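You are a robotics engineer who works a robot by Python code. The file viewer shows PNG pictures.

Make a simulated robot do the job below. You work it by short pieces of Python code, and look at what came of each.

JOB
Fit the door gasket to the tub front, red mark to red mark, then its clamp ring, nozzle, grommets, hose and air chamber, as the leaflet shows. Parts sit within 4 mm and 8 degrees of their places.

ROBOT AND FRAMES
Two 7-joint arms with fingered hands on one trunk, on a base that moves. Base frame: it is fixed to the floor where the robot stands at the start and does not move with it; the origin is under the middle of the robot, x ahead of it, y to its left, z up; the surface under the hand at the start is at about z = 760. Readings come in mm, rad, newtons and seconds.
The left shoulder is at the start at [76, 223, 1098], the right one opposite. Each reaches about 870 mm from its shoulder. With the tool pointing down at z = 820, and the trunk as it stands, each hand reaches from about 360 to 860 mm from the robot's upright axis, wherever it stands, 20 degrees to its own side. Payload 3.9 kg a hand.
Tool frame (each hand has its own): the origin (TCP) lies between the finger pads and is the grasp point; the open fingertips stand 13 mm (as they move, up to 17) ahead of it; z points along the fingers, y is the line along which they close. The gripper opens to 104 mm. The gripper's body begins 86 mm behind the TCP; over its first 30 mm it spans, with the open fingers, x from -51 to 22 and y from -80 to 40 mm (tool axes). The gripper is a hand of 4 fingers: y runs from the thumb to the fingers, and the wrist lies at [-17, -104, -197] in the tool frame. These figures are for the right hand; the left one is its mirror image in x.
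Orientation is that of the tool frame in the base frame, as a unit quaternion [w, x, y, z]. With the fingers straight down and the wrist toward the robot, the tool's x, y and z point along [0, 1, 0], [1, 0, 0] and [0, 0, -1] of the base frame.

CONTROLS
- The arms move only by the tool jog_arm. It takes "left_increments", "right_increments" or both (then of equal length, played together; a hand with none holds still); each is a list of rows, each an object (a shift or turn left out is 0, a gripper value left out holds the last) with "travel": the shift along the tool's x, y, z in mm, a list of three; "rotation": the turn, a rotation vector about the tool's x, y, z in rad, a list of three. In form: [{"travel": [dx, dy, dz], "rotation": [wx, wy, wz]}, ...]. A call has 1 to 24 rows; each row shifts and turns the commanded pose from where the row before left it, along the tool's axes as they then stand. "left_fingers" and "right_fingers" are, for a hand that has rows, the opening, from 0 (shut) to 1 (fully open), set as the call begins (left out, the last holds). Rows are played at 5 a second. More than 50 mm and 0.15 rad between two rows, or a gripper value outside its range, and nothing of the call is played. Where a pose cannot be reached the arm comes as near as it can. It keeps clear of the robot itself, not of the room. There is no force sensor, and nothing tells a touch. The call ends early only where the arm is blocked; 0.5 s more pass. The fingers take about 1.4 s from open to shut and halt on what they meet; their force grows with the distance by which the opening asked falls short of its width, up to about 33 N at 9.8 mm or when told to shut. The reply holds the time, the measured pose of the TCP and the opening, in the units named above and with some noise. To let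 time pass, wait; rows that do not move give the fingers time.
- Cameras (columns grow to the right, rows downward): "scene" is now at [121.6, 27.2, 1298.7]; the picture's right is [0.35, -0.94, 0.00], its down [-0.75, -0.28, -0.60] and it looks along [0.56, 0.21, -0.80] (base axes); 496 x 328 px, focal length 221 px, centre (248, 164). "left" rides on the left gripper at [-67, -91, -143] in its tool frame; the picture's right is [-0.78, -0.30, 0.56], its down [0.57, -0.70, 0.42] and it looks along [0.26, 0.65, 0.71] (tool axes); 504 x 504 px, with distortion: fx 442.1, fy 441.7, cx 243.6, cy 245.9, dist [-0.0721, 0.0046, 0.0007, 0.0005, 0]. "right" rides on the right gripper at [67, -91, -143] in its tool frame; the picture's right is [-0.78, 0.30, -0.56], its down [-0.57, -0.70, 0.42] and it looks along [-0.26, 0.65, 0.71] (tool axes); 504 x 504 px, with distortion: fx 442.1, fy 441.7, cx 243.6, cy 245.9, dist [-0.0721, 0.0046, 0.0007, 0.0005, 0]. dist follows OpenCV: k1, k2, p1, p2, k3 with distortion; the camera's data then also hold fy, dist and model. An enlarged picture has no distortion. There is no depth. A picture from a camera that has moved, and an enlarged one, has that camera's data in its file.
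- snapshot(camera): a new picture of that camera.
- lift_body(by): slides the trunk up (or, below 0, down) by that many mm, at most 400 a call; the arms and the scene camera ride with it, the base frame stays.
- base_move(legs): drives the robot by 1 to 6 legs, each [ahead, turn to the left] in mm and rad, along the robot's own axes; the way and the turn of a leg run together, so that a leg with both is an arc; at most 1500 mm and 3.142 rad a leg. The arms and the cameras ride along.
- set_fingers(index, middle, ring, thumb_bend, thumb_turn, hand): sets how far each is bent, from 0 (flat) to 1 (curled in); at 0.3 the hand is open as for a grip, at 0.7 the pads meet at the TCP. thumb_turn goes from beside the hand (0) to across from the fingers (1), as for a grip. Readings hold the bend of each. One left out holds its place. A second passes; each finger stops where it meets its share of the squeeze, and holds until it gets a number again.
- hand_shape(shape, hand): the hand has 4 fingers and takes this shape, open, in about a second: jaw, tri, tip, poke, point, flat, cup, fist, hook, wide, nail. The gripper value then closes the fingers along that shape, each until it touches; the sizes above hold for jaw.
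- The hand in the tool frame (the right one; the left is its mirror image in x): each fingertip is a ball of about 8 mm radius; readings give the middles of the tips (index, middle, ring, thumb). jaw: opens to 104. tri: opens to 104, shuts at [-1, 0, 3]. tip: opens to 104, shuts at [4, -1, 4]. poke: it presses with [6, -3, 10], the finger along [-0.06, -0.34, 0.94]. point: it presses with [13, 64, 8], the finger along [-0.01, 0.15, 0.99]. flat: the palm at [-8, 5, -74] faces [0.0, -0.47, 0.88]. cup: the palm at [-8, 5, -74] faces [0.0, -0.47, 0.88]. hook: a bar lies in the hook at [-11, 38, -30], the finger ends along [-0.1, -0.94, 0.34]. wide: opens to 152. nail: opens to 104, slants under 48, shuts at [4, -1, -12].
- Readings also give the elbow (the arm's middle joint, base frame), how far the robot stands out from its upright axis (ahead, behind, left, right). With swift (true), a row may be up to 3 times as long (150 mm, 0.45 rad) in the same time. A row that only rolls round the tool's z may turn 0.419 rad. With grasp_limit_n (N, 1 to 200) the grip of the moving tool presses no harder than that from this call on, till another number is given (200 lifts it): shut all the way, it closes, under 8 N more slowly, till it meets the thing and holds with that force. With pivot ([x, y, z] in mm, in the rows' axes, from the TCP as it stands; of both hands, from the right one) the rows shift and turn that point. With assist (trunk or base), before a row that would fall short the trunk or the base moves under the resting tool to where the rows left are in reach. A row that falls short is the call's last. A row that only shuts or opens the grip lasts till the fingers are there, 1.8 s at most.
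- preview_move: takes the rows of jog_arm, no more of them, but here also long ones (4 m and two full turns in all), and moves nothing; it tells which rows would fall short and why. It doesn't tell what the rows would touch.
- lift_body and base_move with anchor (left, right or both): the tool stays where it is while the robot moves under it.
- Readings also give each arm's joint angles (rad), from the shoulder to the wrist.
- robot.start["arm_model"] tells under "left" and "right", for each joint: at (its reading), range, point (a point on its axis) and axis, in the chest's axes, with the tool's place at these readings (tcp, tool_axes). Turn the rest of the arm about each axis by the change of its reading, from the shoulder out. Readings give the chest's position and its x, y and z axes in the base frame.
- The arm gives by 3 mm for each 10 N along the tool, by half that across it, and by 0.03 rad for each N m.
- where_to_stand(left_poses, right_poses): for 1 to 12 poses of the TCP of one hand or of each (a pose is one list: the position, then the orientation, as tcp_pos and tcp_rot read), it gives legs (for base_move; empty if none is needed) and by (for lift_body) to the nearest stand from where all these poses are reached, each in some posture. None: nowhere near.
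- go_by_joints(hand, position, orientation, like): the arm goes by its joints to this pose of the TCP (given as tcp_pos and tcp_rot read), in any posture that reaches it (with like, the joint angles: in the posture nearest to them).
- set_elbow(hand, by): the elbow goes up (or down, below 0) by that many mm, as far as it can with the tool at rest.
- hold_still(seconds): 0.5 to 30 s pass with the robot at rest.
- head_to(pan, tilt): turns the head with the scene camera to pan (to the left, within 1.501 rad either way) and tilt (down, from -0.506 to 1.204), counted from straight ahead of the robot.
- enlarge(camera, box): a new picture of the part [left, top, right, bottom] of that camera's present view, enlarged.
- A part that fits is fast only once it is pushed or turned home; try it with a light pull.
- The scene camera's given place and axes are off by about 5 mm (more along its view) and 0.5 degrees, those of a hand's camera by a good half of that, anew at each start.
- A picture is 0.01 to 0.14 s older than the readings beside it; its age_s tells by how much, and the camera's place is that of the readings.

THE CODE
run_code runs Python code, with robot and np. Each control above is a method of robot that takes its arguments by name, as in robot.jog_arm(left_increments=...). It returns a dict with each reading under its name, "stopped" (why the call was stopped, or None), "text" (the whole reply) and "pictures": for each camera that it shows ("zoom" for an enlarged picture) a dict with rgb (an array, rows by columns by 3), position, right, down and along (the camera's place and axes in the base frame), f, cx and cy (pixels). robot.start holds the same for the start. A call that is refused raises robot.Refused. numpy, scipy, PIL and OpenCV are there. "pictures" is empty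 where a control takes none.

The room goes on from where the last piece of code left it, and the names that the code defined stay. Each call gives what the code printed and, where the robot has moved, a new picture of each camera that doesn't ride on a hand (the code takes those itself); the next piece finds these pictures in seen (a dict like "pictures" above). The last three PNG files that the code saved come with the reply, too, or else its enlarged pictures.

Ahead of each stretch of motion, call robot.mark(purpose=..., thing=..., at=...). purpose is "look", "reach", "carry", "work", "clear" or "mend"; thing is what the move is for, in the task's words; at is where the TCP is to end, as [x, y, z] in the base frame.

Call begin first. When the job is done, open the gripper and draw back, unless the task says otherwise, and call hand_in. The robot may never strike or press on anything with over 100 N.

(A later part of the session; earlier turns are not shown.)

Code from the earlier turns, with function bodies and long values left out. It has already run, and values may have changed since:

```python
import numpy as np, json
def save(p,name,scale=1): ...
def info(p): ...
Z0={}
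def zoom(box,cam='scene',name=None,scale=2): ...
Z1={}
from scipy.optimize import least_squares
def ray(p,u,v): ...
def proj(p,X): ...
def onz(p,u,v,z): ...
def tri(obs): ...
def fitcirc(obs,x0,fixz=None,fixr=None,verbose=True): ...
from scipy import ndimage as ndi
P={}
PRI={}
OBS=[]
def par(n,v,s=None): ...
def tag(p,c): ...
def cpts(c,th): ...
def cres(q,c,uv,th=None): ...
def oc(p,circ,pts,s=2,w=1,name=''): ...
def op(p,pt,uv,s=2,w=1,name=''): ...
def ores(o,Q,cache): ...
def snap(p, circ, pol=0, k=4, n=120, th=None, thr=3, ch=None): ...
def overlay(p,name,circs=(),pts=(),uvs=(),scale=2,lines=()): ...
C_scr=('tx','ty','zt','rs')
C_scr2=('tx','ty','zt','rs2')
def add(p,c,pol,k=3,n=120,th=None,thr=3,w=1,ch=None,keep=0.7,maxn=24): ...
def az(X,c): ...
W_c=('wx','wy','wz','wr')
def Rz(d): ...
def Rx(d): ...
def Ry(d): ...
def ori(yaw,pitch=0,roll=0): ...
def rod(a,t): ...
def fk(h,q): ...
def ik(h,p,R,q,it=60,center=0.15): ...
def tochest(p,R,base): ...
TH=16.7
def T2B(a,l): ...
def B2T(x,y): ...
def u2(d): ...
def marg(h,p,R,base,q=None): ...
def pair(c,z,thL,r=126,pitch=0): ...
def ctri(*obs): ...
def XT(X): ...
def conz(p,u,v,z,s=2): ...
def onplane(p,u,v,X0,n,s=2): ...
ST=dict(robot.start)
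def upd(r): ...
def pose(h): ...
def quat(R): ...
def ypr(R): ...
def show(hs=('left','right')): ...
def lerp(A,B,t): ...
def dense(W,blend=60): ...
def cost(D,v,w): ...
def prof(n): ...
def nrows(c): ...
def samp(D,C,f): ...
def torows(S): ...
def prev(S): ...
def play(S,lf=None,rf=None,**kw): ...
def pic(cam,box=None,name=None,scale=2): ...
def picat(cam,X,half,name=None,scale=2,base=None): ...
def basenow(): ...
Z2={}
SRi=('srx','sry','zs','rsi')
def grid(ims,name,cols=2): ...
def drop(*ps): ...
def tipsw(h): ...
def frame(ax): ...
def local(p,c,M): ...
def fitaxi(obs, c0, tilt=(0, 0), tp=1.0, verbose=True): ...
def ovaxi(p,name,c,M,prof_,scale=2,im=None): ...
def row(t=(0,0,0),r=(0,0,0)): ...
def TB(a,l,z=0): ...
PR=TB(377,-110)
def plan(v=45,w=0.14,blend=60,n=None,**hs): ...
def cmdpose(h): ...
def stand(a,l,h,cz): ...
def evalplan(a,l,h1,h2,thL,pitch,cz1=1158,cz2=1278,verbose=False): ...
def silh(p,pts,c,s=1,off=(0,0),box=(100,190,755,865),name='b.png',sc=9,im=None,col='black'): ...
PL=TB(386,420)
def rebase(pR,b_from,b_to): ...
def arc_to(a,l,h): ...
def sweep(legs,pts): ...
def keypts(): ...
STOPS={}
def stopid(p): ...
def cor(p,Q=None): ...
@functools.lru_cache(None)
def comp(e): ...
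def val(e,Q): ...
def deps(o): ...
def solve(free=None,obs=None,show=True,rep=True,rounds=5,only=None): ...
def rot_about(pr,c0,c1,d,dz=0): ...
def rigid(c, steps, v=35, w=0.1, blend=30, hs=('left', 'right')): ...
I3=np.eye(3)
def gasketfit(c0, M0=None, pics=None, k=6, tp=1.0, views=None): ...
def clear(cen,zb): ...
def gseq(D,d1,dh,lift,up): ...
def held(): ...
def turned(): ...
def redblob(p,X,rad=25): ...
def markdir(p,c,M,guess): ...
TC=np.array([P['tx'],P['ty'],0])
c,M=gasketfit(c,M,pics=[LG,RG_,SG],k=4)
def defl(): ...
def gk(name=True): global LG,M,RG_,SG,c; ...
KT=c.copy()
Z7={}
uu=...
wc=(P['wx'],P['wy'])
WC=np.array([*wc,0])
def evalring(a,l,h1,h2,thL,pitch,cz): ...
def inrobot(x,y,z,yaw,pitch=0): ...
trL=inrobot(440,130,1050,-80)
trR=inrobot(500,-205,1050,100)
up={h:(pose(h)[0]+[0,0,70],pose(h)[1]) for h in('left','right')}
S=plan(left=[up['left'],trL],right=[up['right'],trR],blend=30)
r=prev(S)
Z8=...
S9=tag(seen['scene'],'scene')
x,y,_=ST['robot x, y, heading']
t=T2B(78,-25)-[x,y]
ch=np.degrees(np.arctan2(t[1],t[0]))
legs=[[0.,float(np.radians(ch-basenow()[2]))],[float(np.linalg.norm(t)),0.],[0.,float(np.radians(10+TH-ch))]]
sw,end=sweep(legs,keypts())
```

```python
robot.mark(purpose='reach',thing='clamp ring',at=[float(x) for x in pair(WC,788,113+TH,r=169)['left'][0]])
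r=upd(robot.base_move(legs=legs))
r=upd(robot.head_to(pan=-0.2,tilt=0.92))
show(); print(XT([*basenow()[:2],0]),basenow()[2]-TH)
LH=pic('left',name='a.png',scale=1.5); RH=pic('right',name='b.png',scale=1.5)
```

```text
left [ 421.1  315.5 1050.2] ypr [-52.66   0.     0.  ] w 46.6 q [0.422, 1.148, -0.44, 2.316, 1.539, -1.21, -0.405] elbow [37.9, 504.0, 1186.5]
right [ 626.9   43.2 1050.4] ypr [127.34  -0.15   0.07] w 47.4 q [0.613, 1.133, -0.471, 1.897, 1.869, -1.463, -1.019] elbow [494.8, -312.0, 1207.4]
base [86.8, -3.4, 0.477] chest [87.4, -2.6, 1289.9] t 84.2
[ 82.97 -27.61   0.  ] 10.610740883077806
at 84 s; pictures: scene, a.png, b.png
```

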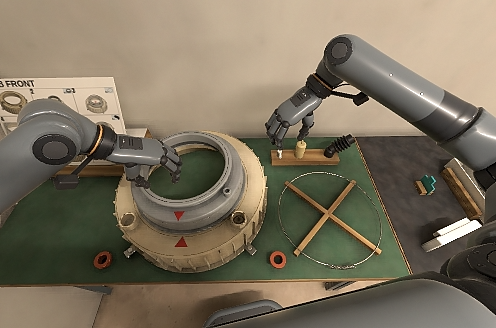

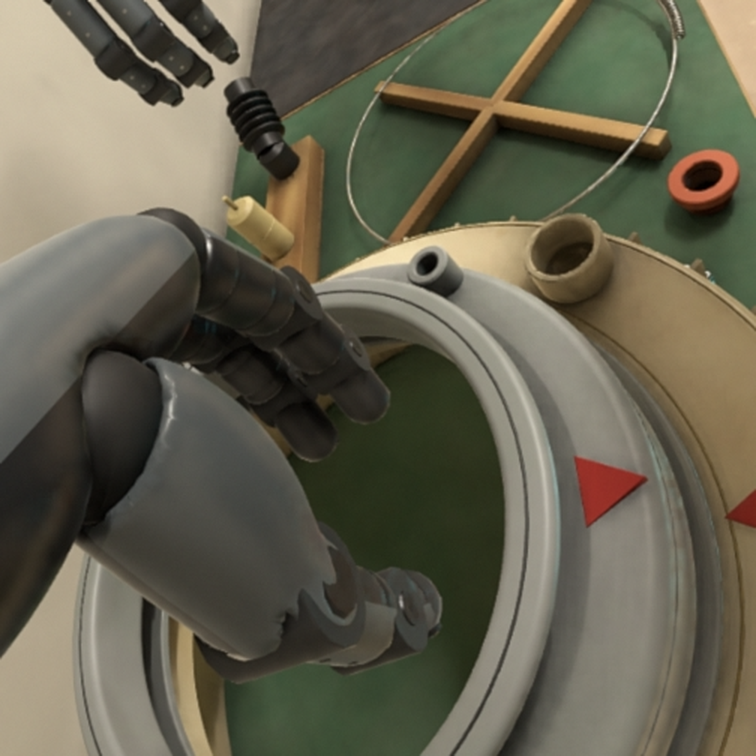

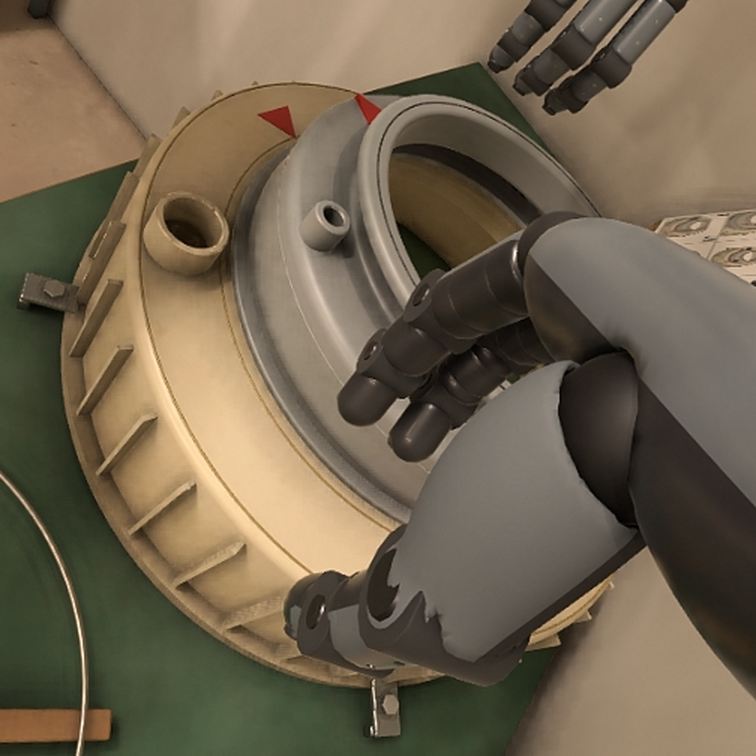

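```python
S10=tag(seen['scene'],'scene'); Z10={}
BOSS0=TC+152.5*u2(-108)+[0,0,963]; SR0=[P['srx'],P['sry'],P['zs']]
for cam,b in(('scene',S10),('left',LH),('right',RH)):
    k=cam[0].upper()
    Z10[k+'boss']=picat(cam,BOSS0,22,base=b); Z10[k+'sock']=picat(cam,SR0,34,base=b)
Z10['Sring']=pic('scene',[255,165,415,275]); Z10['Sk']=pic('scene',[110,125,275,275]); Z10['Lring']=pic('left',[220,0,470,250]); Z10['Rring']=pic('right',[0,304,200,504])
Z10['Lhose']=pic('left',[130,40,220,130]); Z10['Lcham']=pic('left',[130,110,220,200]); Z10['Shose']=pic('scene',[312,128,366,164]); Z10['Snoz']=pic('scene',[264,138,316,168]); Z10['Lk']=pic('left',[190,130,504,444]); Z10['Rk']=pic('right',[80,40,400,360])
Z10['Sgr']=picat('scene',PR+[0,0,785],40,base=S10); Z10['Sgl']=picat('scene',PL+[0,0,785],40,base=S10); Z10['Lgr']=picat('left',PR+[0,0,785],40,base=LH)
def im_(p,s=1): return overlay(p,None,scale=s)
grid([im_(Z10[k]) for k in('Lboss','Rboss','Sboss','Shose')],'a.png')
grid([im_(Z10[k]) for k in('Lhose','Lcham','Snoz','Sring')],'b.png')
grid([overlay(Z10[k],None,[SRi,C_scr,C_scr2],scale=1) for k in('Lsock','Rsock','Ssock')]+[overlay(Z10['Lring'],None,[W_c],scale=1)],'c.png')
```

```text
at 84 s; pictures: a.png, b.png, c.png
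```

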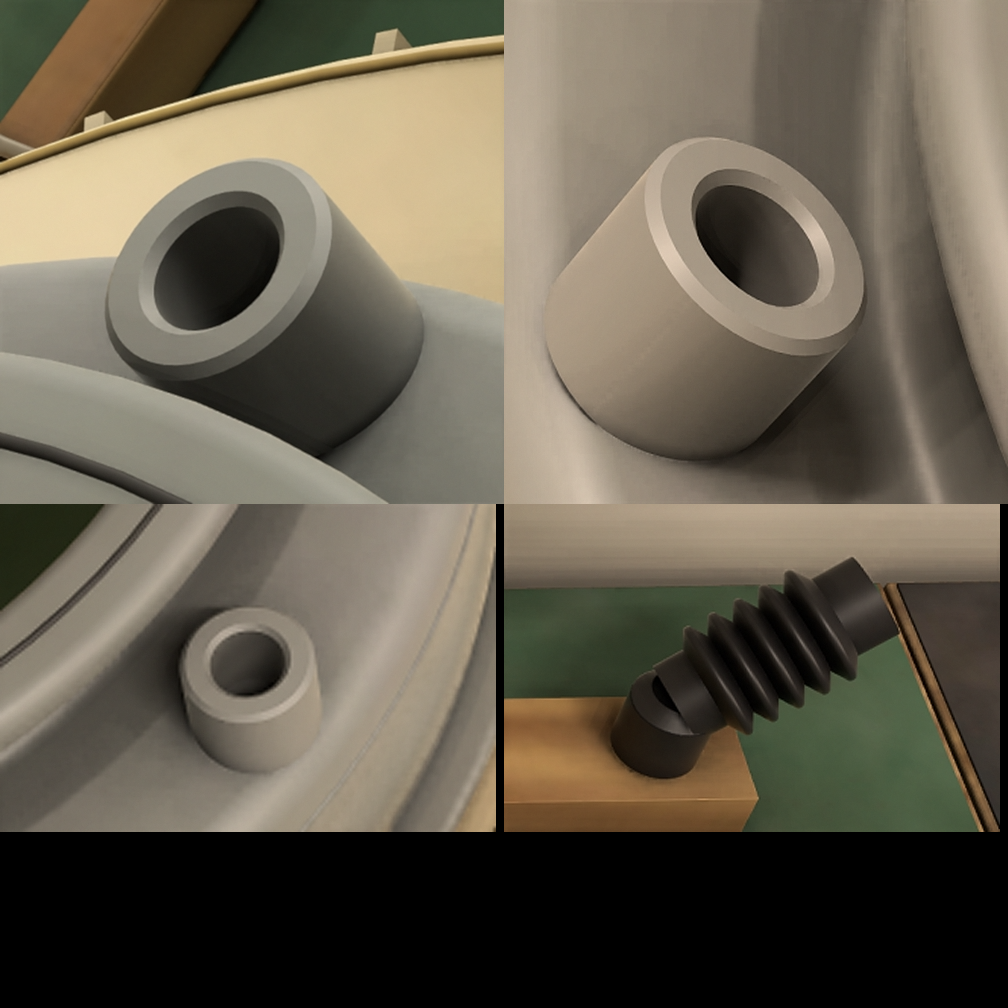

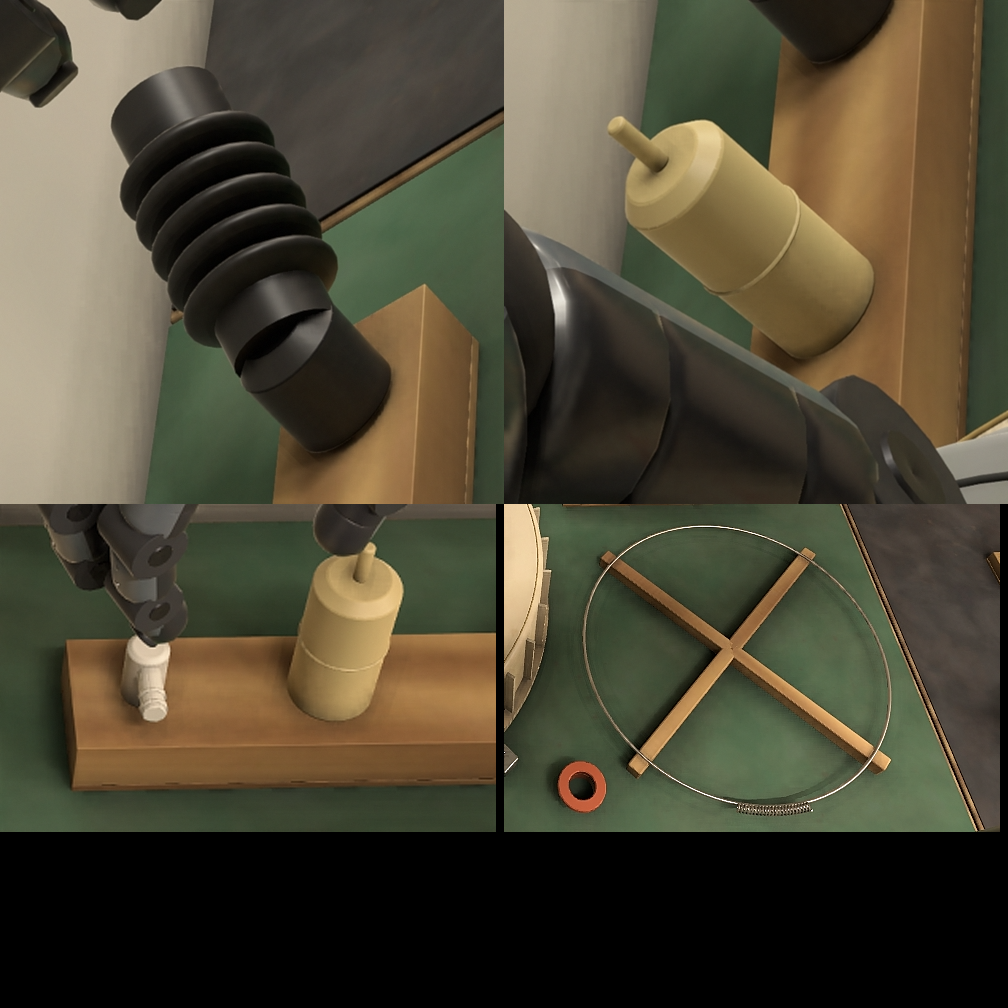

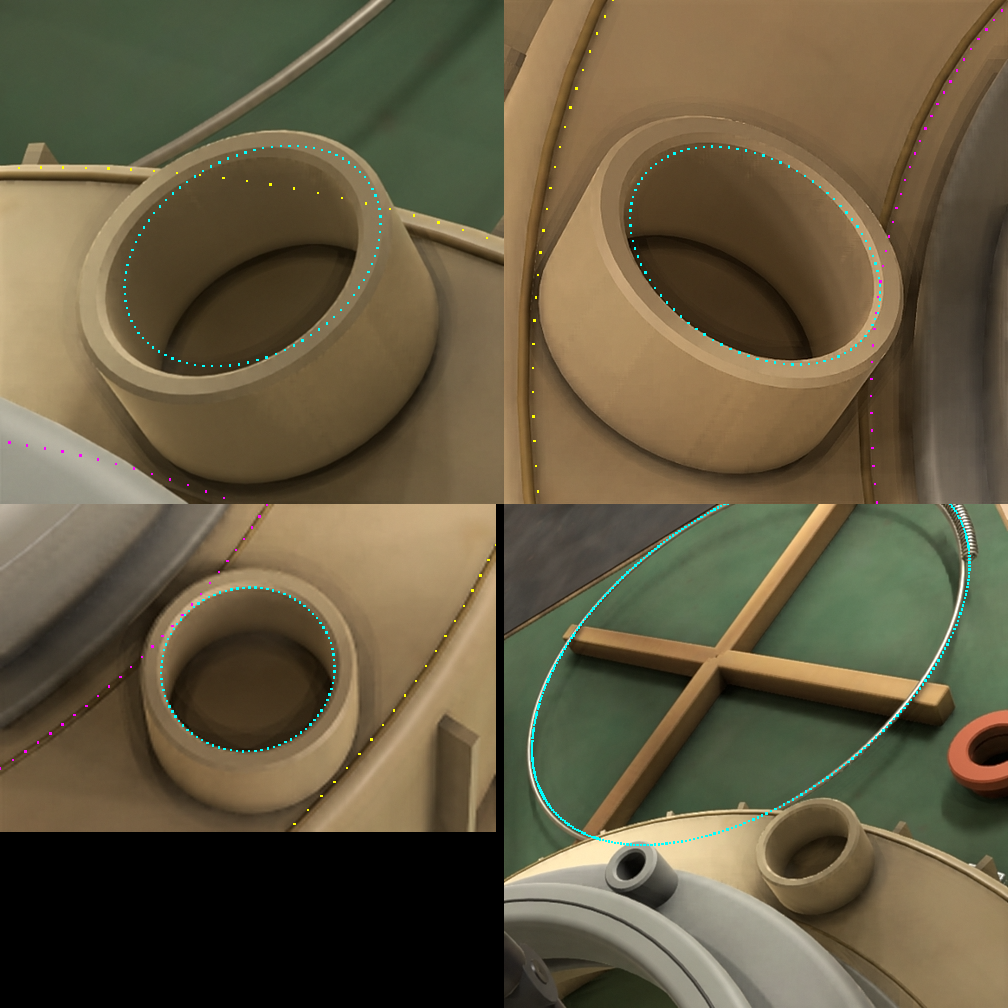

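```python
def align(p,circ,pol,rng=22,th=None,ch=None,n=90):
    q=cor(p); c_=[val(e,P) for e in circ]; T=np.linspace(0,2*np.pi,n,endpoint=False) if th is None else np.radians(np.linspace(*th,n))
    a=proj(q,cpts(c_,T)); t=proj(q,cpts(c_,T+1e-4))-a; t/=np.linalg.norm(t,axis=1)[:,None]; N=np.stack([t[:,1],-t[:,0]],1); c2=list(c_); c2[3]+=.1
    N*=np.sign(((proj(q,cpts(c2,T))-a)*N).sum(1))[:,None]
    im=p['rgb'].astype(float); g=im.mean(2) if ch is None else im@np.array(ch,float)
    gx=ndi.gaussian_filter(g,1,order=(0,1)); gy=ndi.gaussian_filter(g,1,order=(1,0)); lap=ndi.gaussian_laplace(g,1.5); best=(-1e9,0,0)
    for dx in np.arange(-rng,rng+1):
        for dy in np.arange(-rng,rng+1):
            xy=[a[:,1]+dy-.5,a[:,0]+dx-.5]
            if pol in('d','b'): v=ndi.map_coordinates(lap,xy,order=1)*(1 if pol=='d' else -1)
            else:
                v=ndi.map_coordinates(gx,xy,order=1)*N[:,0]+ndi.map_coordinates(gy,xy,order=1)*N[:,1]; v=np.abs(v) if pol==0 else v*pol
            s=np.tanh(v/4).sum()
            if s>best[0]: best=(s,dx,dy)
    return best[1:]
def add2(p,circ,pol,rng=22,k=3,n=48,th=None,thr=1.5,ch=None,w=1,keep=0.35):
    stopid(p); dx,dy=align(p,circ,pol,rng,th,ch); p2=dict(p); p2['cx']=p['cx']+dx; p2['cy']=p['cy']+dy
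    U=add(p2,circ,pol,k=k,n=n,th=th,thr=thr,ch=ch,w=w,keep=keep)
    if len(U): OBS[-1]['p']=p
    return U
for n_,v in dict(bx_=BOSS0[0],by_=BOSS0[1],bz_=963,bri=7.3,qx=KT[0],qy=KT[1],qz=KT[2],prx=PR[0],pry=PR[1],plx=PL[0],ply=PL[1]).items(): par(n_,v)
B_i=('bx_','by_','bz_','bri'); Q_top=('qx','qy','qz','kr'); GR_i=('prx','pry','zg-0.8','rgi'); GL_i=('plx','ply','zg-0.8','rgi')
oc(Z10['Lboss'],B_i,[(138,293),(150,250),(195,203),(235,191),(272,203),(285,235),(270,288),(225,328),(183,338),(150,323)],s=1)
oc(Z10['Rboss'],B_i,[(188,205),(226,168),(286,192),(329,265),(286,307),(216,272)],s=1)
oc(Z10['Sboss'],B_i,[(204,156),(248,119),(292,156),(248,193)],s=1)
us=[add2(Z10[k],SRi,1) for k in('Lsock','Rsock','Ssock')]
add2(Z10['Sk'],Q_top,'d',rng=4,n=120,thr=2); add2(Z10['Lk'],Q_top,'d',rng=8,th=(175,290),thr=2); add2(Z10['Rk'],Q_top,'d',rng=6,th=(120,260),thr=2); add2(Z8['k'],Q_top,'d',rng=3,n=120,thr=2)
add2(Z10['Sk'],C_scr2,'d',rng=2,th=(140,300),thr=1.2); add2(Z10['Rk'],C_scr2,'d',rng=5,th=(200,300),thr=1.2); add2(Z10['Rk'],C_scr,'d',rng=5,th=(250,300),thr=1.2)
uw=[add2(Z10['Sring'],W_c,'b',rng=4,th=(-140,175),thr=3,ch=(1,0,0),n=100,keep=.7),add2(Z10['Lring'],W_c,'b',rng=6,th=(-170,-20),thr=3,ch=(1,0,0),n=60,keep=.7)]
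ug=[add2(Z10['Sgr'],GR_i,1,ch=(1,0,0)),add2(Z10['Lgr'],GR_i,1,ch=(1,0,0),rng=30),add2(Z10['Sgl'],GL_i,1,ch=(1,0,0))]
solve()
grid([overlay(Z10[k],None,[SRi],uvs=[u_],scale=1) for k,u_ in zip(('Lsock','Rsock','Ssock'),us)]+[overlay(Z10['Lring'],None,[W_c],uvs=uw[1:],scale=1)],'a.png')
grid([overlay(Z10[k],None,[B_i],scale=1) for k in('Lboss','Rboss','Sboss')]+[overlay(Z10['Lgr'],None,[GR_i],uvs=ug[1:2],scale=1)],'b.png')
print({k:(v[0],np.round([P[f'{k}_t{i}'] for i in range(3)],1).tolist(),np.round([P[f'{k}_r{i}']*1000 for i in range(3)],1).tolist()) for k,v in list(STOPS.items())[-4:]})
```

```text
scene_t0=4.8±0.5, scene_r0=-0.0035±0.0006, scene_t1=2.2±1.0, scene_r1=-0.0074±0.0008, scene_t2=4.0±1.2, scene_r2=0.0016±0.0008, left_t0=0.6±0.8, left_r0=-0.0031±0.0013, left_t1=0.7±0.7, left_r1=-0.0001±0.0011, left_t2=-3.8±1.2, left_r2=-0.0007±0.0014, right_t0=0.5±0.8, right_r0=0.0010±0.0010, right_t1=-0.0±0.7, right_r1=-0.0002±0.0010, right_t2=-5.1±1.1, right_r2=0.0023±0.0010, tz=761.5±1.6, tx=529.8±0.3, ty=323.0±0.3, zt=881.0±1.4, rs=181.9±0.2, rs2=231.8±0.2, zc=915.0±1.4, rc=148.9±0.1, slx=352.2±0.3, sly=431.0±0.4, srx=440.9±0.3, sry=134.7±0.3, zs=903.9±1.4, rsi=18.0±0.0, rso=22.2±0.2, g1x=585.5±0.4, g1y=350.4±0.4, g2x=491.8±0.3, g2y=338.4±0.4, zg=785.7±1.4, rgi=13.4±0.0, h1x=806.7±1.2, h1y=112.9±0.6, h1z=790.4±1.6, h2x=750.4±1.1, h2y=95.9±0.5, h3x=827.7±1.4, h3y=-162.0±0.8, kx=323.1±0.4, ky=733.5±0.5, kz=856.9±1.5, kr=126.5±0.1, wx=588.0±0.7, wy=-135.0±0.6, wz=783.9±1.6, wr=168.6±0.3, g3x=506.7±0.7, g3y=365.8±0.8, bx_=483.0±0.4, by_=178.2±0.4, bz_=965.2±1.4, bri=7.4±0.1, qx=530.1±0.4, qy=322.9±0.4, qz=977.2±1.4, prx=394.8±0.4, pry=1.5±0.4, plx=251.0±0.4, ply=510.7±0.6
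{'S44': ('scene', [0.0, 0.0, 0.0], [0.0, 0.0, 0.0]), 'S45': ('scene', [-0.1, -0.0, -0.1], [0.1, 0.1, 0.2]), 'S46': ('left', [1.2, -0.6, -0.8], [1.0, 1.4, 0.1]), 'S47': ('right', [0.2, 0.4, 0.2], [-0.3, 1.1, -0.0])}
at 84 s; pictures: a.png, b.png
```

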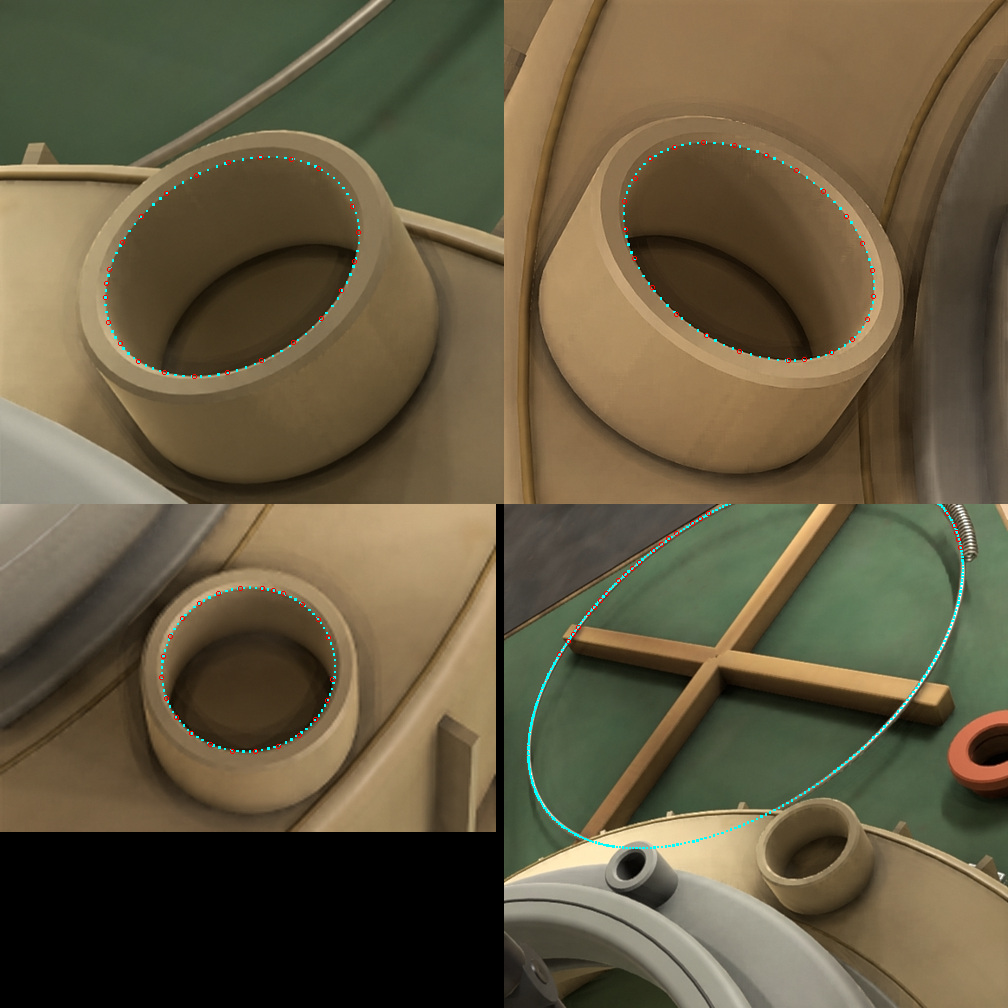

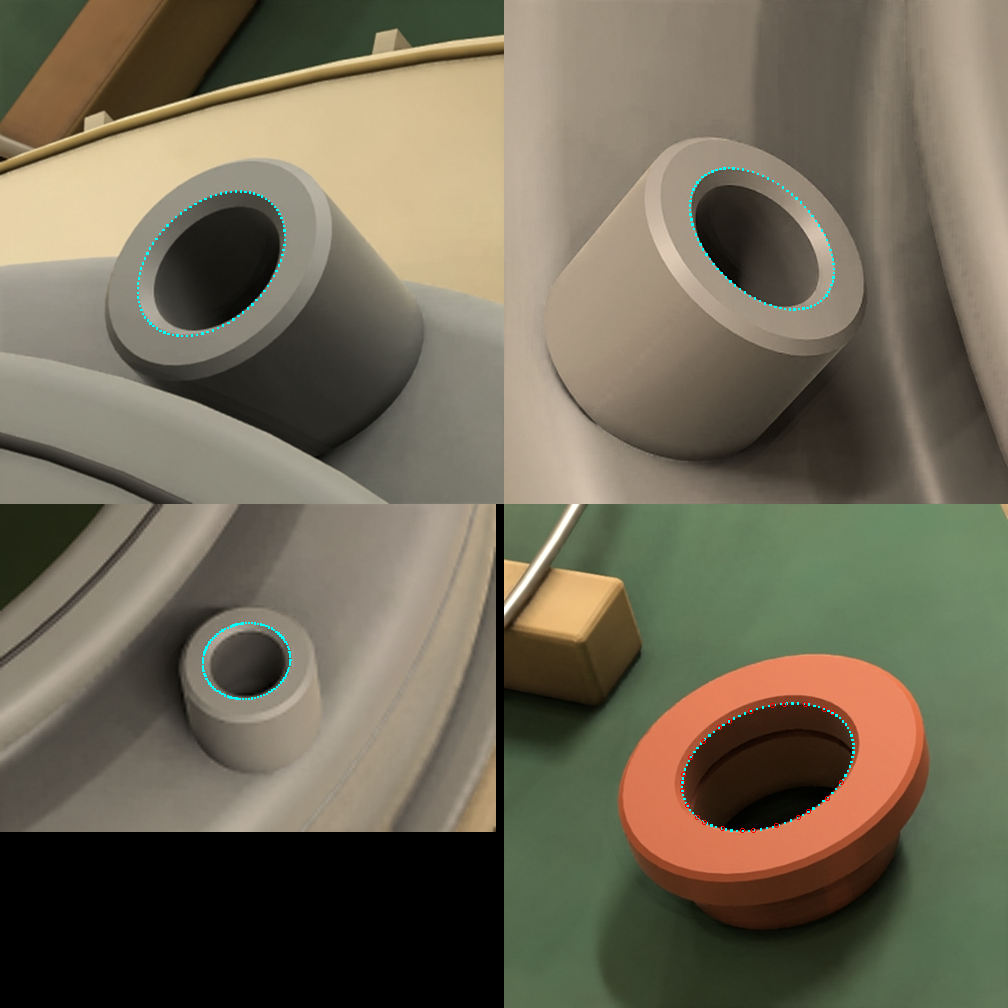

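```python
TC=np.array([P['qx'],P['qy'],0]); tc=tuple(TC[:2]); WC=np.array([P['wx'],P['wy'],0]); wc=tuple(WC[:2]); THW=112.5+TH
def wp(cen,z): return pair(cen,z,THW,r=168.8)
seq=[wp(WC,1010),wp(WC,900),wp(WC,786),wp(WC,900),wp(WC,1010),wp((WC+TC)/2,1010),wp(TC,1010),wp(TC,957)]
print(robot.preview_move(**{h+'_increments':torows([cmdpose(h)]+[s[h] for s in seq]) for h in('left','right')})['text'].split('left fingertips')[0])
S=plan(left=[wp(WC,1040)['left'],wp(WC,860)['left'],wp(WC,812)['left']],right=[wp(WC,1040)['right'],wp(WC,860)['right'],wp(WC,812)['right']],v=40,blend=60)
r=prev(S)
print([np.round([az(s[0],tc)[1],s[0][2]]).tolist() for s in S['left']])
```

```text
every row is in reach

16 rows: every row is in reach
left fingertips at the last pose, as now bent (base frame): [[494.0, -34.0, 808.0], [510.0, -21.0, 808.0], [527.0, -8.0, 812.0], [462.0, 21.0, 809.0]]
right fingertips at the last pose, as now bent (base frame): [[667.0, -248.0, 808.0], [684.0, -235.0, 808.0], [699.0, -221.0, 812.0], [715.0, -291.0, 809.0]]
[[110.0, 1049.0], [109.0, 1049.0], [111.0, 1048.0], [123.0, 1047.0], [145.0, 1046.0], [174.0, 1045.0], [206.0, 1044.0], [240.0, 1043.0], [275.0, 1042.0], [310.0, 1032.0], [329.0, 1000.0], [331.0, 961.0], [331.0, 921.0], [331.0, 882.0], [331.0, 843.0], [331.0, 820.0], [331.0, 812.0]]
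at 84 s; pictures: scene
```

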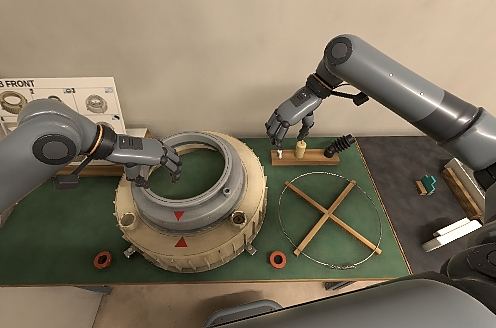

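```python
play(S,lf=0.27,rf=0.27)
print([XT(p_).round() for p_ in keypts()])
for h in('left','right'): print(h,[np.round([*az(t,wc),t[2]],1).tolist() for t in tipsw(h)])
LI=pic('left'); RI=pic('right')
overlay(LI,'a.png',[W_c],scale=1.5); overlay(RI,'b.png',[W_c],scale=1.5)
SI=pic('scene',[200,130,440,290]); overlay(SI,'c.png',[W_c])
```

```text
left at [481.8  -6.2 811.4] miss [ 0.44 -2.   -0.6 ] rot miss deg [0.11 0.04 0.06] w 26.7 q [0.613, 0.272, -1.422, 1.679, 0.492, -0.836, 0.225]
right at [ 695.  -264.3  810.3] miss [ 0.27  1.52 -1.7 ] rot miss deg [-0.15  0.07  0.06] w 29.5 q [0.337, 1.044, -0.433, 0.974, 1.768, -1.574, -2.114]
[array([ 460., -144.,  811.]), array([ 436.,  -42., 1009.]), array([ 284.,  269., 1057.]), array([ 590., -453.,  810.]), array([ 646., -542., 1007.]), array([ 337., -446., 1155.])]
left [[133.1, 145.4, 807.1], [125.2, 147.1, 807.1], [117.4, 147.6, 811.3], [129.5, 188.9, 808.6]]
right [[-53.9, 146.2, 806.6], [-46.1, 146.5, 806.5], [-38.4, 149.3, 809.5], [-50.6, 191.5, 808.1]]
at 88 s; pictures: scene, a.png, b.png, c.png
```

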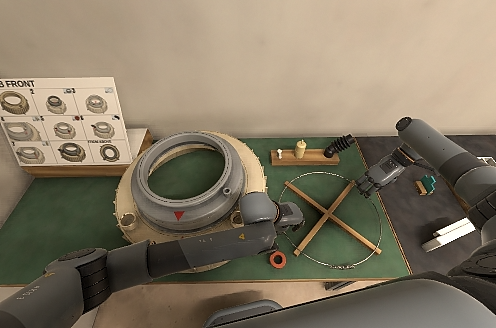

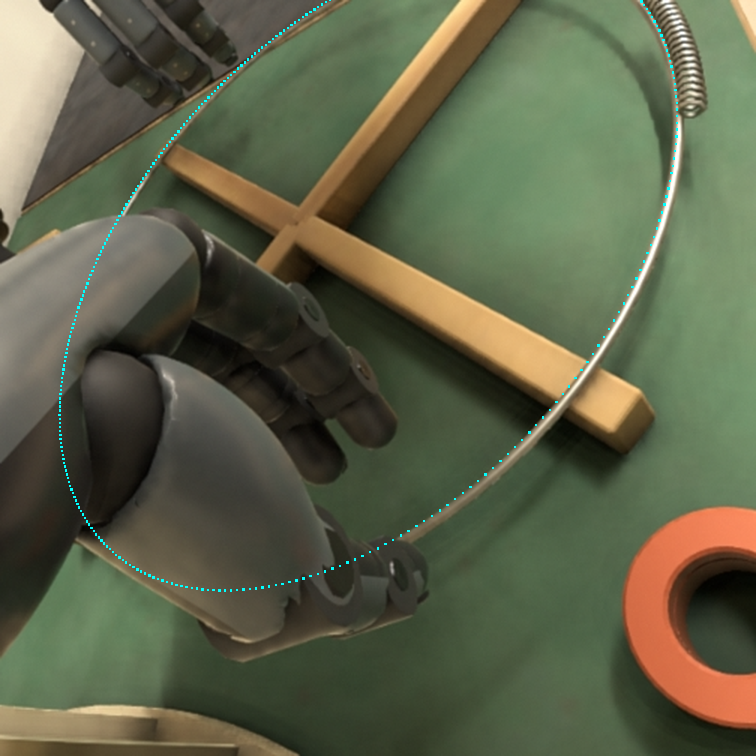

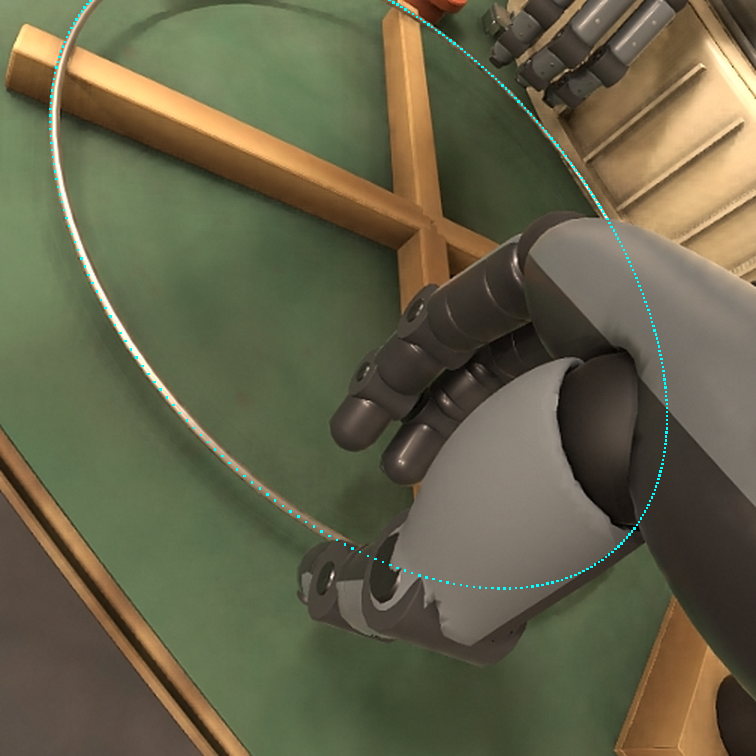

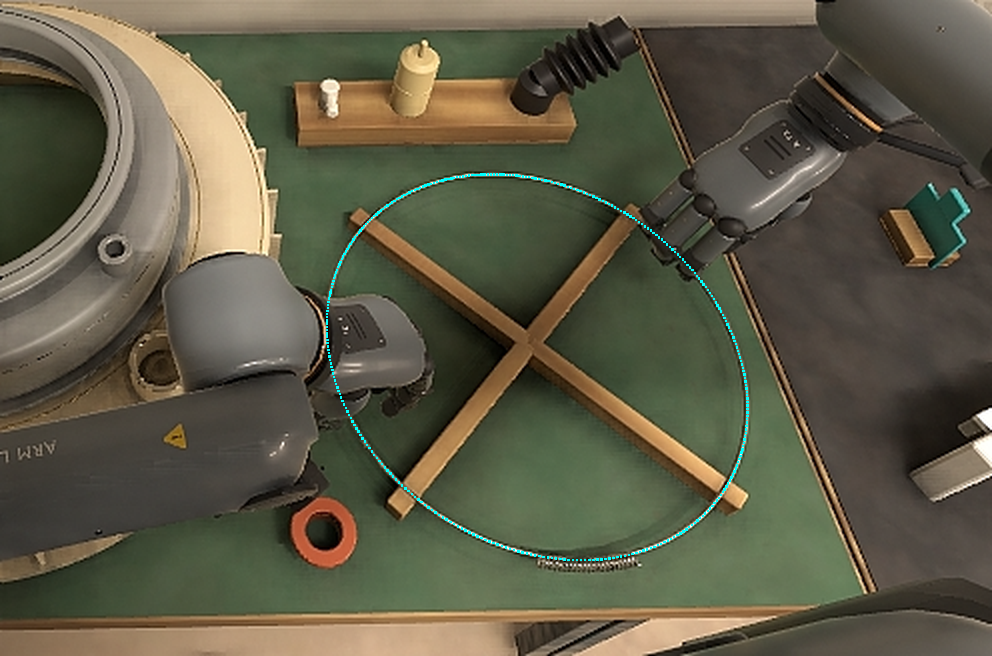

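```python
def wirepts(p,circ,th,n=40,k=8,rw=1.9):
    # centre of the wire: best bright band of the wire's width
    q=cor(p); c_=[val(e,P) for e in circ]; T=np.radians(np.linspace(*th,n)); X=cpts(c_,T); a=proj(q,X); t=proj(q,cpts(c_,T+1e-4))-a; t/=np.linalg.norm(t,axis=1)[:,None]; N=np.stack([t[:,1],-t[:,0]],1)
    im=p['rgb'].astype(float); g=np.clip(im[...,0]-0.75*im[...,1],-100,22) if p.get('bg','green')=='green' else im.mean(2); H,W=g.shape; out=[]
    for i in range(n):
        hw=rw*q['f']/((X[i]-q['position'])@q['along'])
        if hw<0 or not(k+8<a[i,0]<W-k-8 and k+8<a[i,1]<H-k-8): continue
        ss=np.arange(-k-2*hw-2,k+2*hw+2,0.25); pr=np.mean([ndi.map_coordinates(g,[a[i,1]+ss*N[i,1]+j*t[i,1]-.5,a[i,0]+ss*N[i,0]+j*t[i,0]-.5],order=1) for j in(-2,-1,0,1,2)],0)
        d=ndi.gaussian_filter1d(pr,3,order=1)*4; cs=np.arange(-k,k,.25); up=np.interp(cs-hw,ss,d); dn=-np.interp(cs+hw,ss,d); sc=np.minimum(up,dn)*.5+(up+dn)*.25; j=np.argmax(sc)
        if min(up[j],dn[j])>1.2: out.append(a[i]+cs[j]*N[i])
    return np.array(out)
def addw(p,circ,th,**kw):
    U=wirepts(p,circ,th,**kw); r_,t=cres(cor(p),[val(e,P) for e in circ],U); A=np.stack([np.ones_like(t),np.cos(t),np.sin(t)],1)
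    s=least_squares(lambda x:np.r_[A@x-r_,0.05*x],np.zeros(3),loss='cauchy',f_scale=0.2); U=U[np.abs(A@s.x-r_)<.4]; oc(p,circ,U,s=1); return U
ul=addw(LI,W_c,(136,183)); ur=addw(RI,W_c,(-150,-57),n=60); add2(SI,W_c,'b',rng=3,th=(-140,120),thr=3,ch=(1,0,0),n=100,keep=.7)
LIg=picat('left',[P['prx'],P['pry'],785],34,base=LI); add2(LIg,GR_i,1,ch=(1,0,0),rng=30)
solve(only='w|pr',rounds=3)
def trueoff(p):
    k=stopid(p); M_=p['M']; dt=M_@[P[f'{k}_t{i}'] for i in range(3)]; dr=M_@[P[f'{k}_r{i}'] for i in range(3)]
    return dt+np.cross(dr,p['poses'][p['cam']][0]-p['position'])
for h,p_ in(('left',LI),('right',RI)): print(h,'true-meas',trueoff(p_),'true-cmd',pose(h)[0]+trueoff(p_)-cmdpose(h)[0])
grid([overlay(LI,None,[W_c],uvs=[ul],scale=1),overlay(RI,None,[W_c],uvs=[ur],scale=1)],'a.png')
```

```text
wx=587.9±0.5, wy=-134.6±0.4, wz=783.8±1.4, wr=168.5±0.2, prx=394.9±0.4, pry=1.8±0.4
left true-meas [ 0.39 -0.64  0.78] true-cmd [ 0.53 -3.23  0.23]
right true-meas [-0.23 -0.44 -0.14] true-cmd [ 0.09  1.2  -1.68]
at 88 s; pictures: scene, a.png
```

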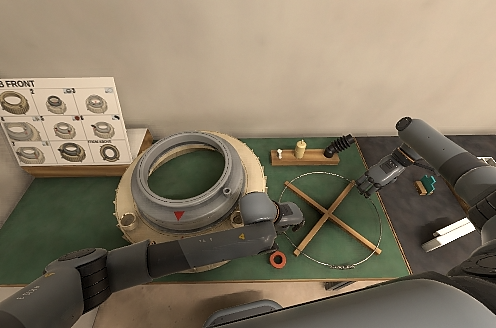

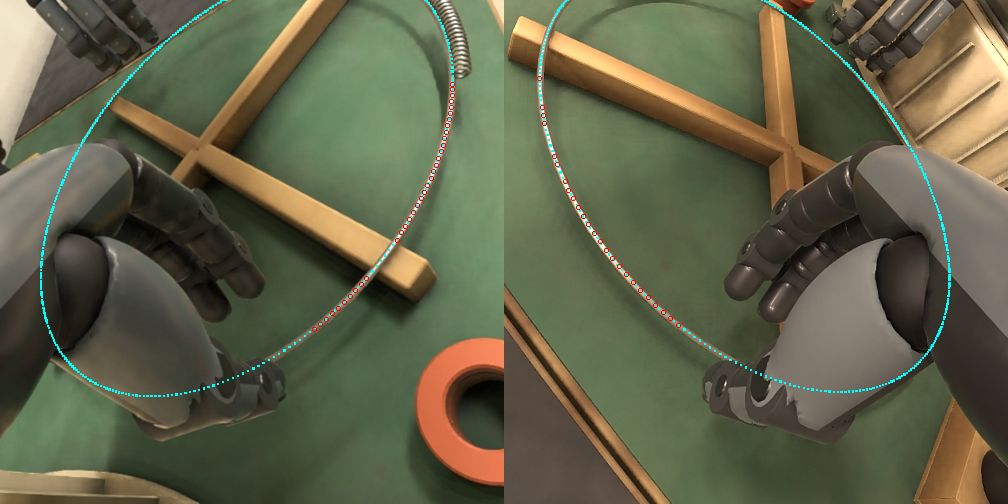

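```python
WC=np.array([P['wx'],P['wy'],0]); wc=tuple(WC[:2]); g=wp(WC,786.5)
robot.mark(purpose='reach',thing='clamp ring',at=[float(x) for x in g['left'][0]])
play(plan(left=[(g['left'][0]+[-0.5,2.2,0],g['left'][1])],right=[(g['right'][0]+[0,-1,1.2],g['right'][1])],v=10))
for h in('left','right'): print(h,[np.round([*az(t,wc),t[2]],1).tolist() for t in tipsw(h)])
ok=all(abs(pose(h)[0][2]-786.5)<1.8 for h in('left','right'))
if ok:
    upd(robot.jog_arm(left_increments=[row()],right_increments=[row()],left_fingers=0.0,right_fingers=0.0,grasp_limit_n=14))
    show()
    for h in('left','right'): print(h,[np.round([*az(t,wc),t[2]],1).tolist() for t in tipsw(h)],ST[h+'_fingertips'])
LJ=pic('left',[150,200,400,450]); RJ=pic('right',[100,200,350,450])
grid([overlay(LJ,None,[W_c],pts=[tuple(t) for t in tipsw('left')],scale=1),overlay(RJ,None,[W_c],pts=[tuple(t) for t in tipsw('right')],scale=1),overlay(picat('left',pose('right')[0],45),None,[W_c],scale=1),overlay(picat('right',pose('left')[0],45),None,[W_c],scale=1)],'a.png')
```

```text
left at [481.4  -3.  788.5] miss [ 0.65 -1.43  2.  ] rot miss deg [0.07 0.15 0.32] w 26.7 q [0.588, 0.26, -1.438, 1.611, 0.48, -0.777, 0.206]
right at [ 695.8 -267.8  788.6] miss [ 1.18 -1.41  0.9 ] rot miss deg [-0.04  0.11 -0.05] w 29.5 q [0.379, 0.984, -0.456, 0.859, 1.731, -1.564, -2.176]
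left [[132.4, 147.6, 784.2], [124.7, 149.6, 784.1], [117.0, 150.4, 788.3], [129.1, 191.2, 785.8]]
right [[-54.5, 149.9, 784.9], [-46.9, 150.0, 784.9], [-39.3, 152.6, 787.9], [-51.2, 195.1, 786.4]]
at 89 s; pictures: scene, a.png
```

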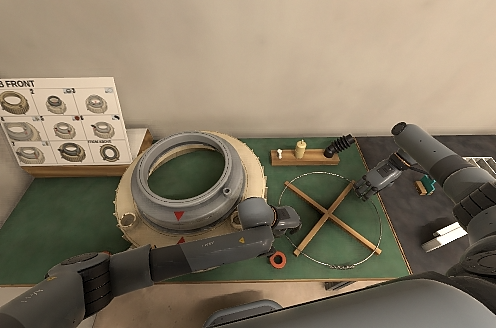

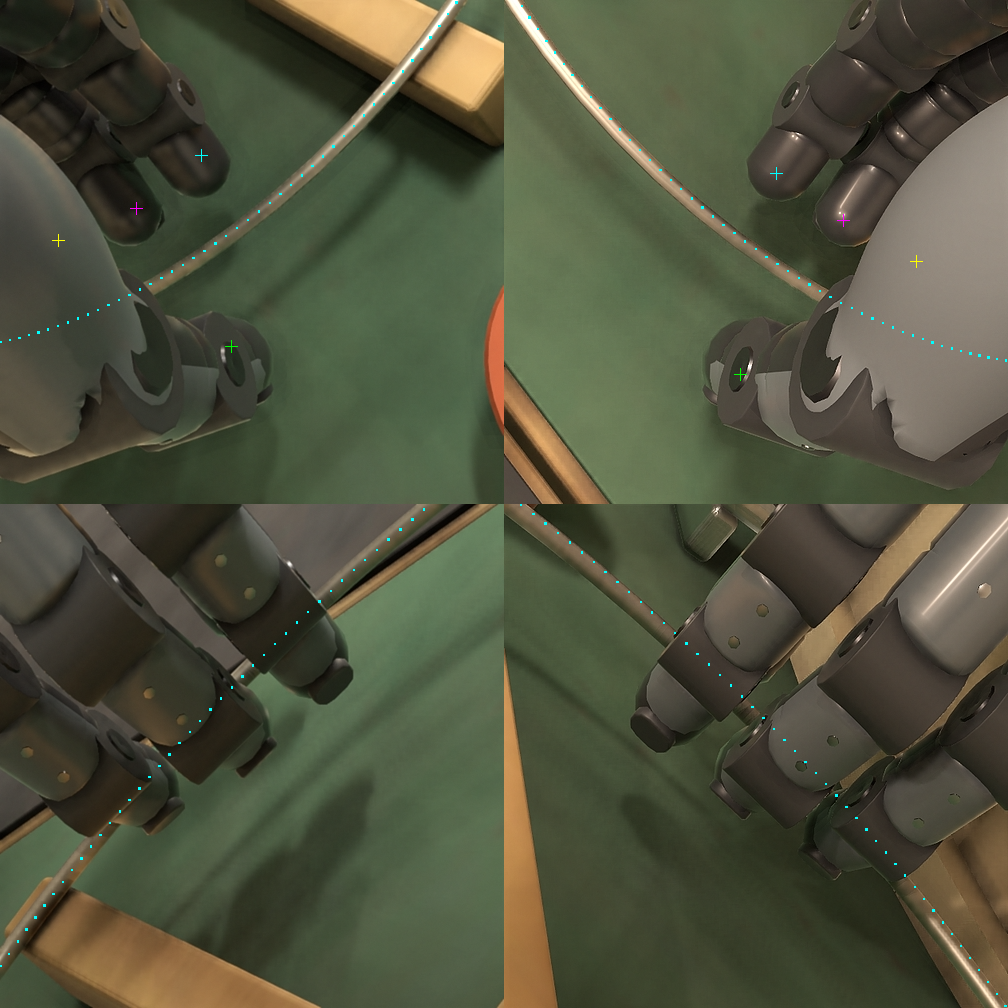

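```python
upd(robot.jog_arm(left_increments=[row((0,1.2,2.2))]+[row()]*4,right_increments=[row((0,3,2.4))]+[row()]*4,left_fingers=0.0,right_fingers=0.0,grasp_limit_n=14))
show()
for h in('left','right'): print(h,[np.round([*az(t,wc),t[2]],1).tolist() for t in tipsw(h)],ST[h+'_fingertips'])
LJ=pic('left',[150,200,400,450]); RJ=pic('right',[100,200,350,450])
grid([overlay(LJ,None,[W_c],pts=[tuple(t) for t in tipsw('left')],scale=1),overlay(RJ,None,[W_c],pts=[tuple(t) for t in tipsw('right')],scale=1),overlay(picat('left',pose('right')[0],45),None,[W_c],scale=1),overlay(picat('right',pose('left')[0],45),None,[W_c],scale=1)],'a.png')
```

```text
left [481.   -3.8 784.9] ypr [-50.74   0.15  -0.07] w 0.0 q [0.588, 0.253, -1.442, 1.6, 0.48, -0.771, 0.202] elbow [187.9, 331.6, 1054.1]
right [ 691.7 -263.1  786.6] ypr [129.26  -0.15   0.07] w 2.1 q [0.372, 0.981, -0.454, 0.869, 1.731, -1.557, -2.171] elbow [459.1, -315.7, 1142.1]
base [86.8, -3.4, 0.477] chest [86.8, -2.9, 1289.7] t 90.5
left [[131.6, 163.6, 780.4], [125.4, 163.0, 780.6], [118.5, 163.2, 783.1], [129.2, 177.4, 781.4]] [[-6.5, 5.5, 4.5], [10.9, 6.3, 4.3], [30.5, 8.6, 1.7], [0.2, -8.5, 3.5]]
right [[-53.8, 157.3, 781.9], [-47.0, 156.6, 781.9], [-40.3, 158.6, 786.1], [-51.2, 175.3, 783.9]] [[7.5, 8.1, 4.7], [-11.1, 8.9, 4.7], [-29.6, 9.2, 0.5], [0.4, -10.1, 2.7]]
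at 90 s; pictures: scene, a.png
```

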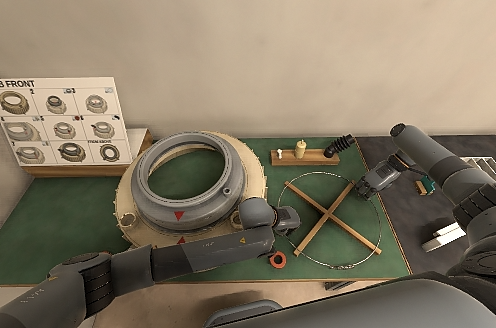

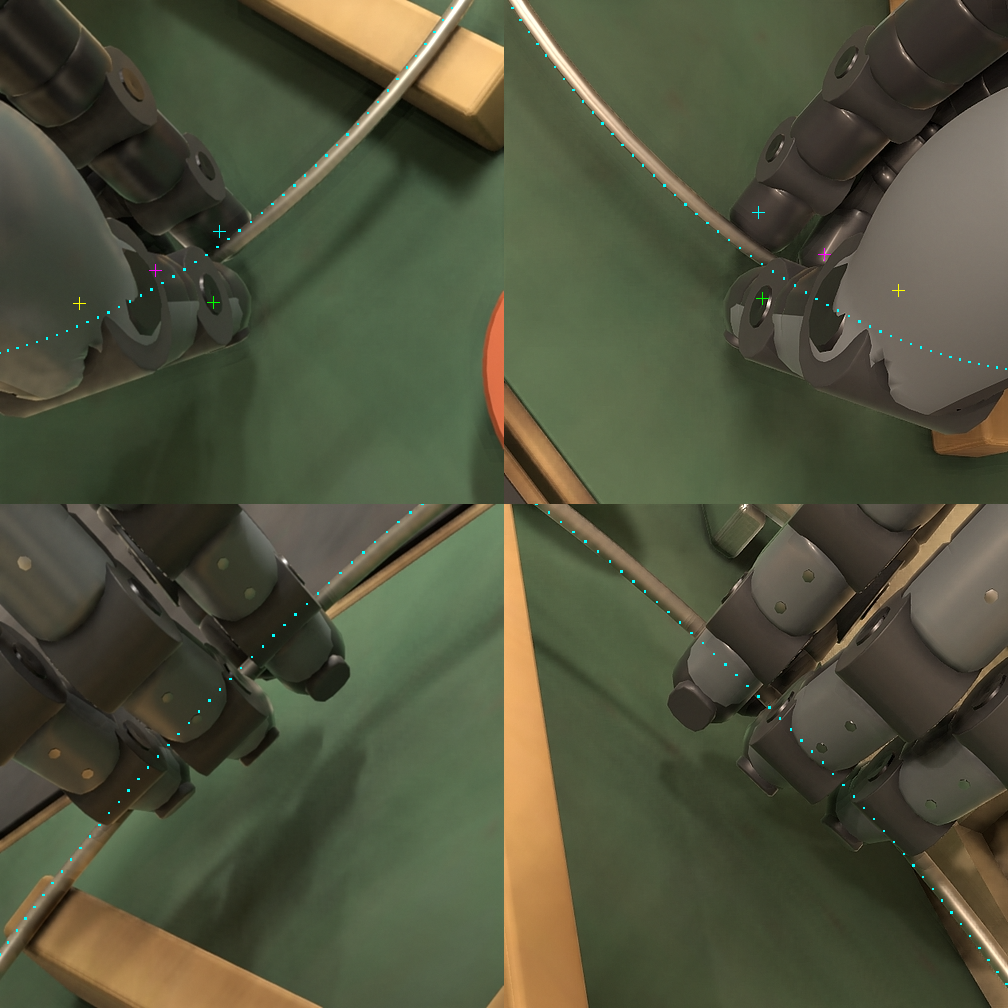

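```python
robot.mark(purpose='carry',thing='clamp ring',at=[float(x) for x in wp(TC,957)['left'][0]])
S=rigid(WC+[0,0,784],[((0,0,35),I3)],v=10)
S={h:[s[0]]+s for h,s in S.items()}
play(S)
print(ST['left_fingertips'],ST['right_fingertips'])
LJ=pic('left'); RJ=pic('right'); SJ=pic('scene',[240,140,420,280])
W1=('wx','wy','wz+35','wr')
grid([overlay(LJ,None,[W1],scale=1),overlay(RJ,None,[W1],scale=1)],'a.png'); overlay(SJ,'b.png',[W1])
```

```text
left at [481.2  -4.6 818.8] miss [ 0.02 -1.9  -0.35] rot miss deg [0.11 0.04 0.05] w 0.0 q [0.614, 0.283, -1.412, 1.705, 0.497, -0.853, 0.223]
right at [ 692.7 -264.9  820.1] miss [-0.27 -1.06 -0.99] rot miss deg [-0.04  0.11 -0.05] w 0.8 q [0.298, 1.07, -0.401, 1.045, 1.777, -1.578, -2.075]
[[-6.5, 5.5, 4.5], [10.5, 5.7, 3.8], [30.3, 8.3, -0.6], [1.1, -9.0, 2.5]] [[7.4, 6.4, 4.9], [-11.1, 8.2, 3.1], [-30.0, 7.9, -0.5], [0.5, -6.6, 1.7]]
at 92 s; pictures: scene, a.png, b.png
```

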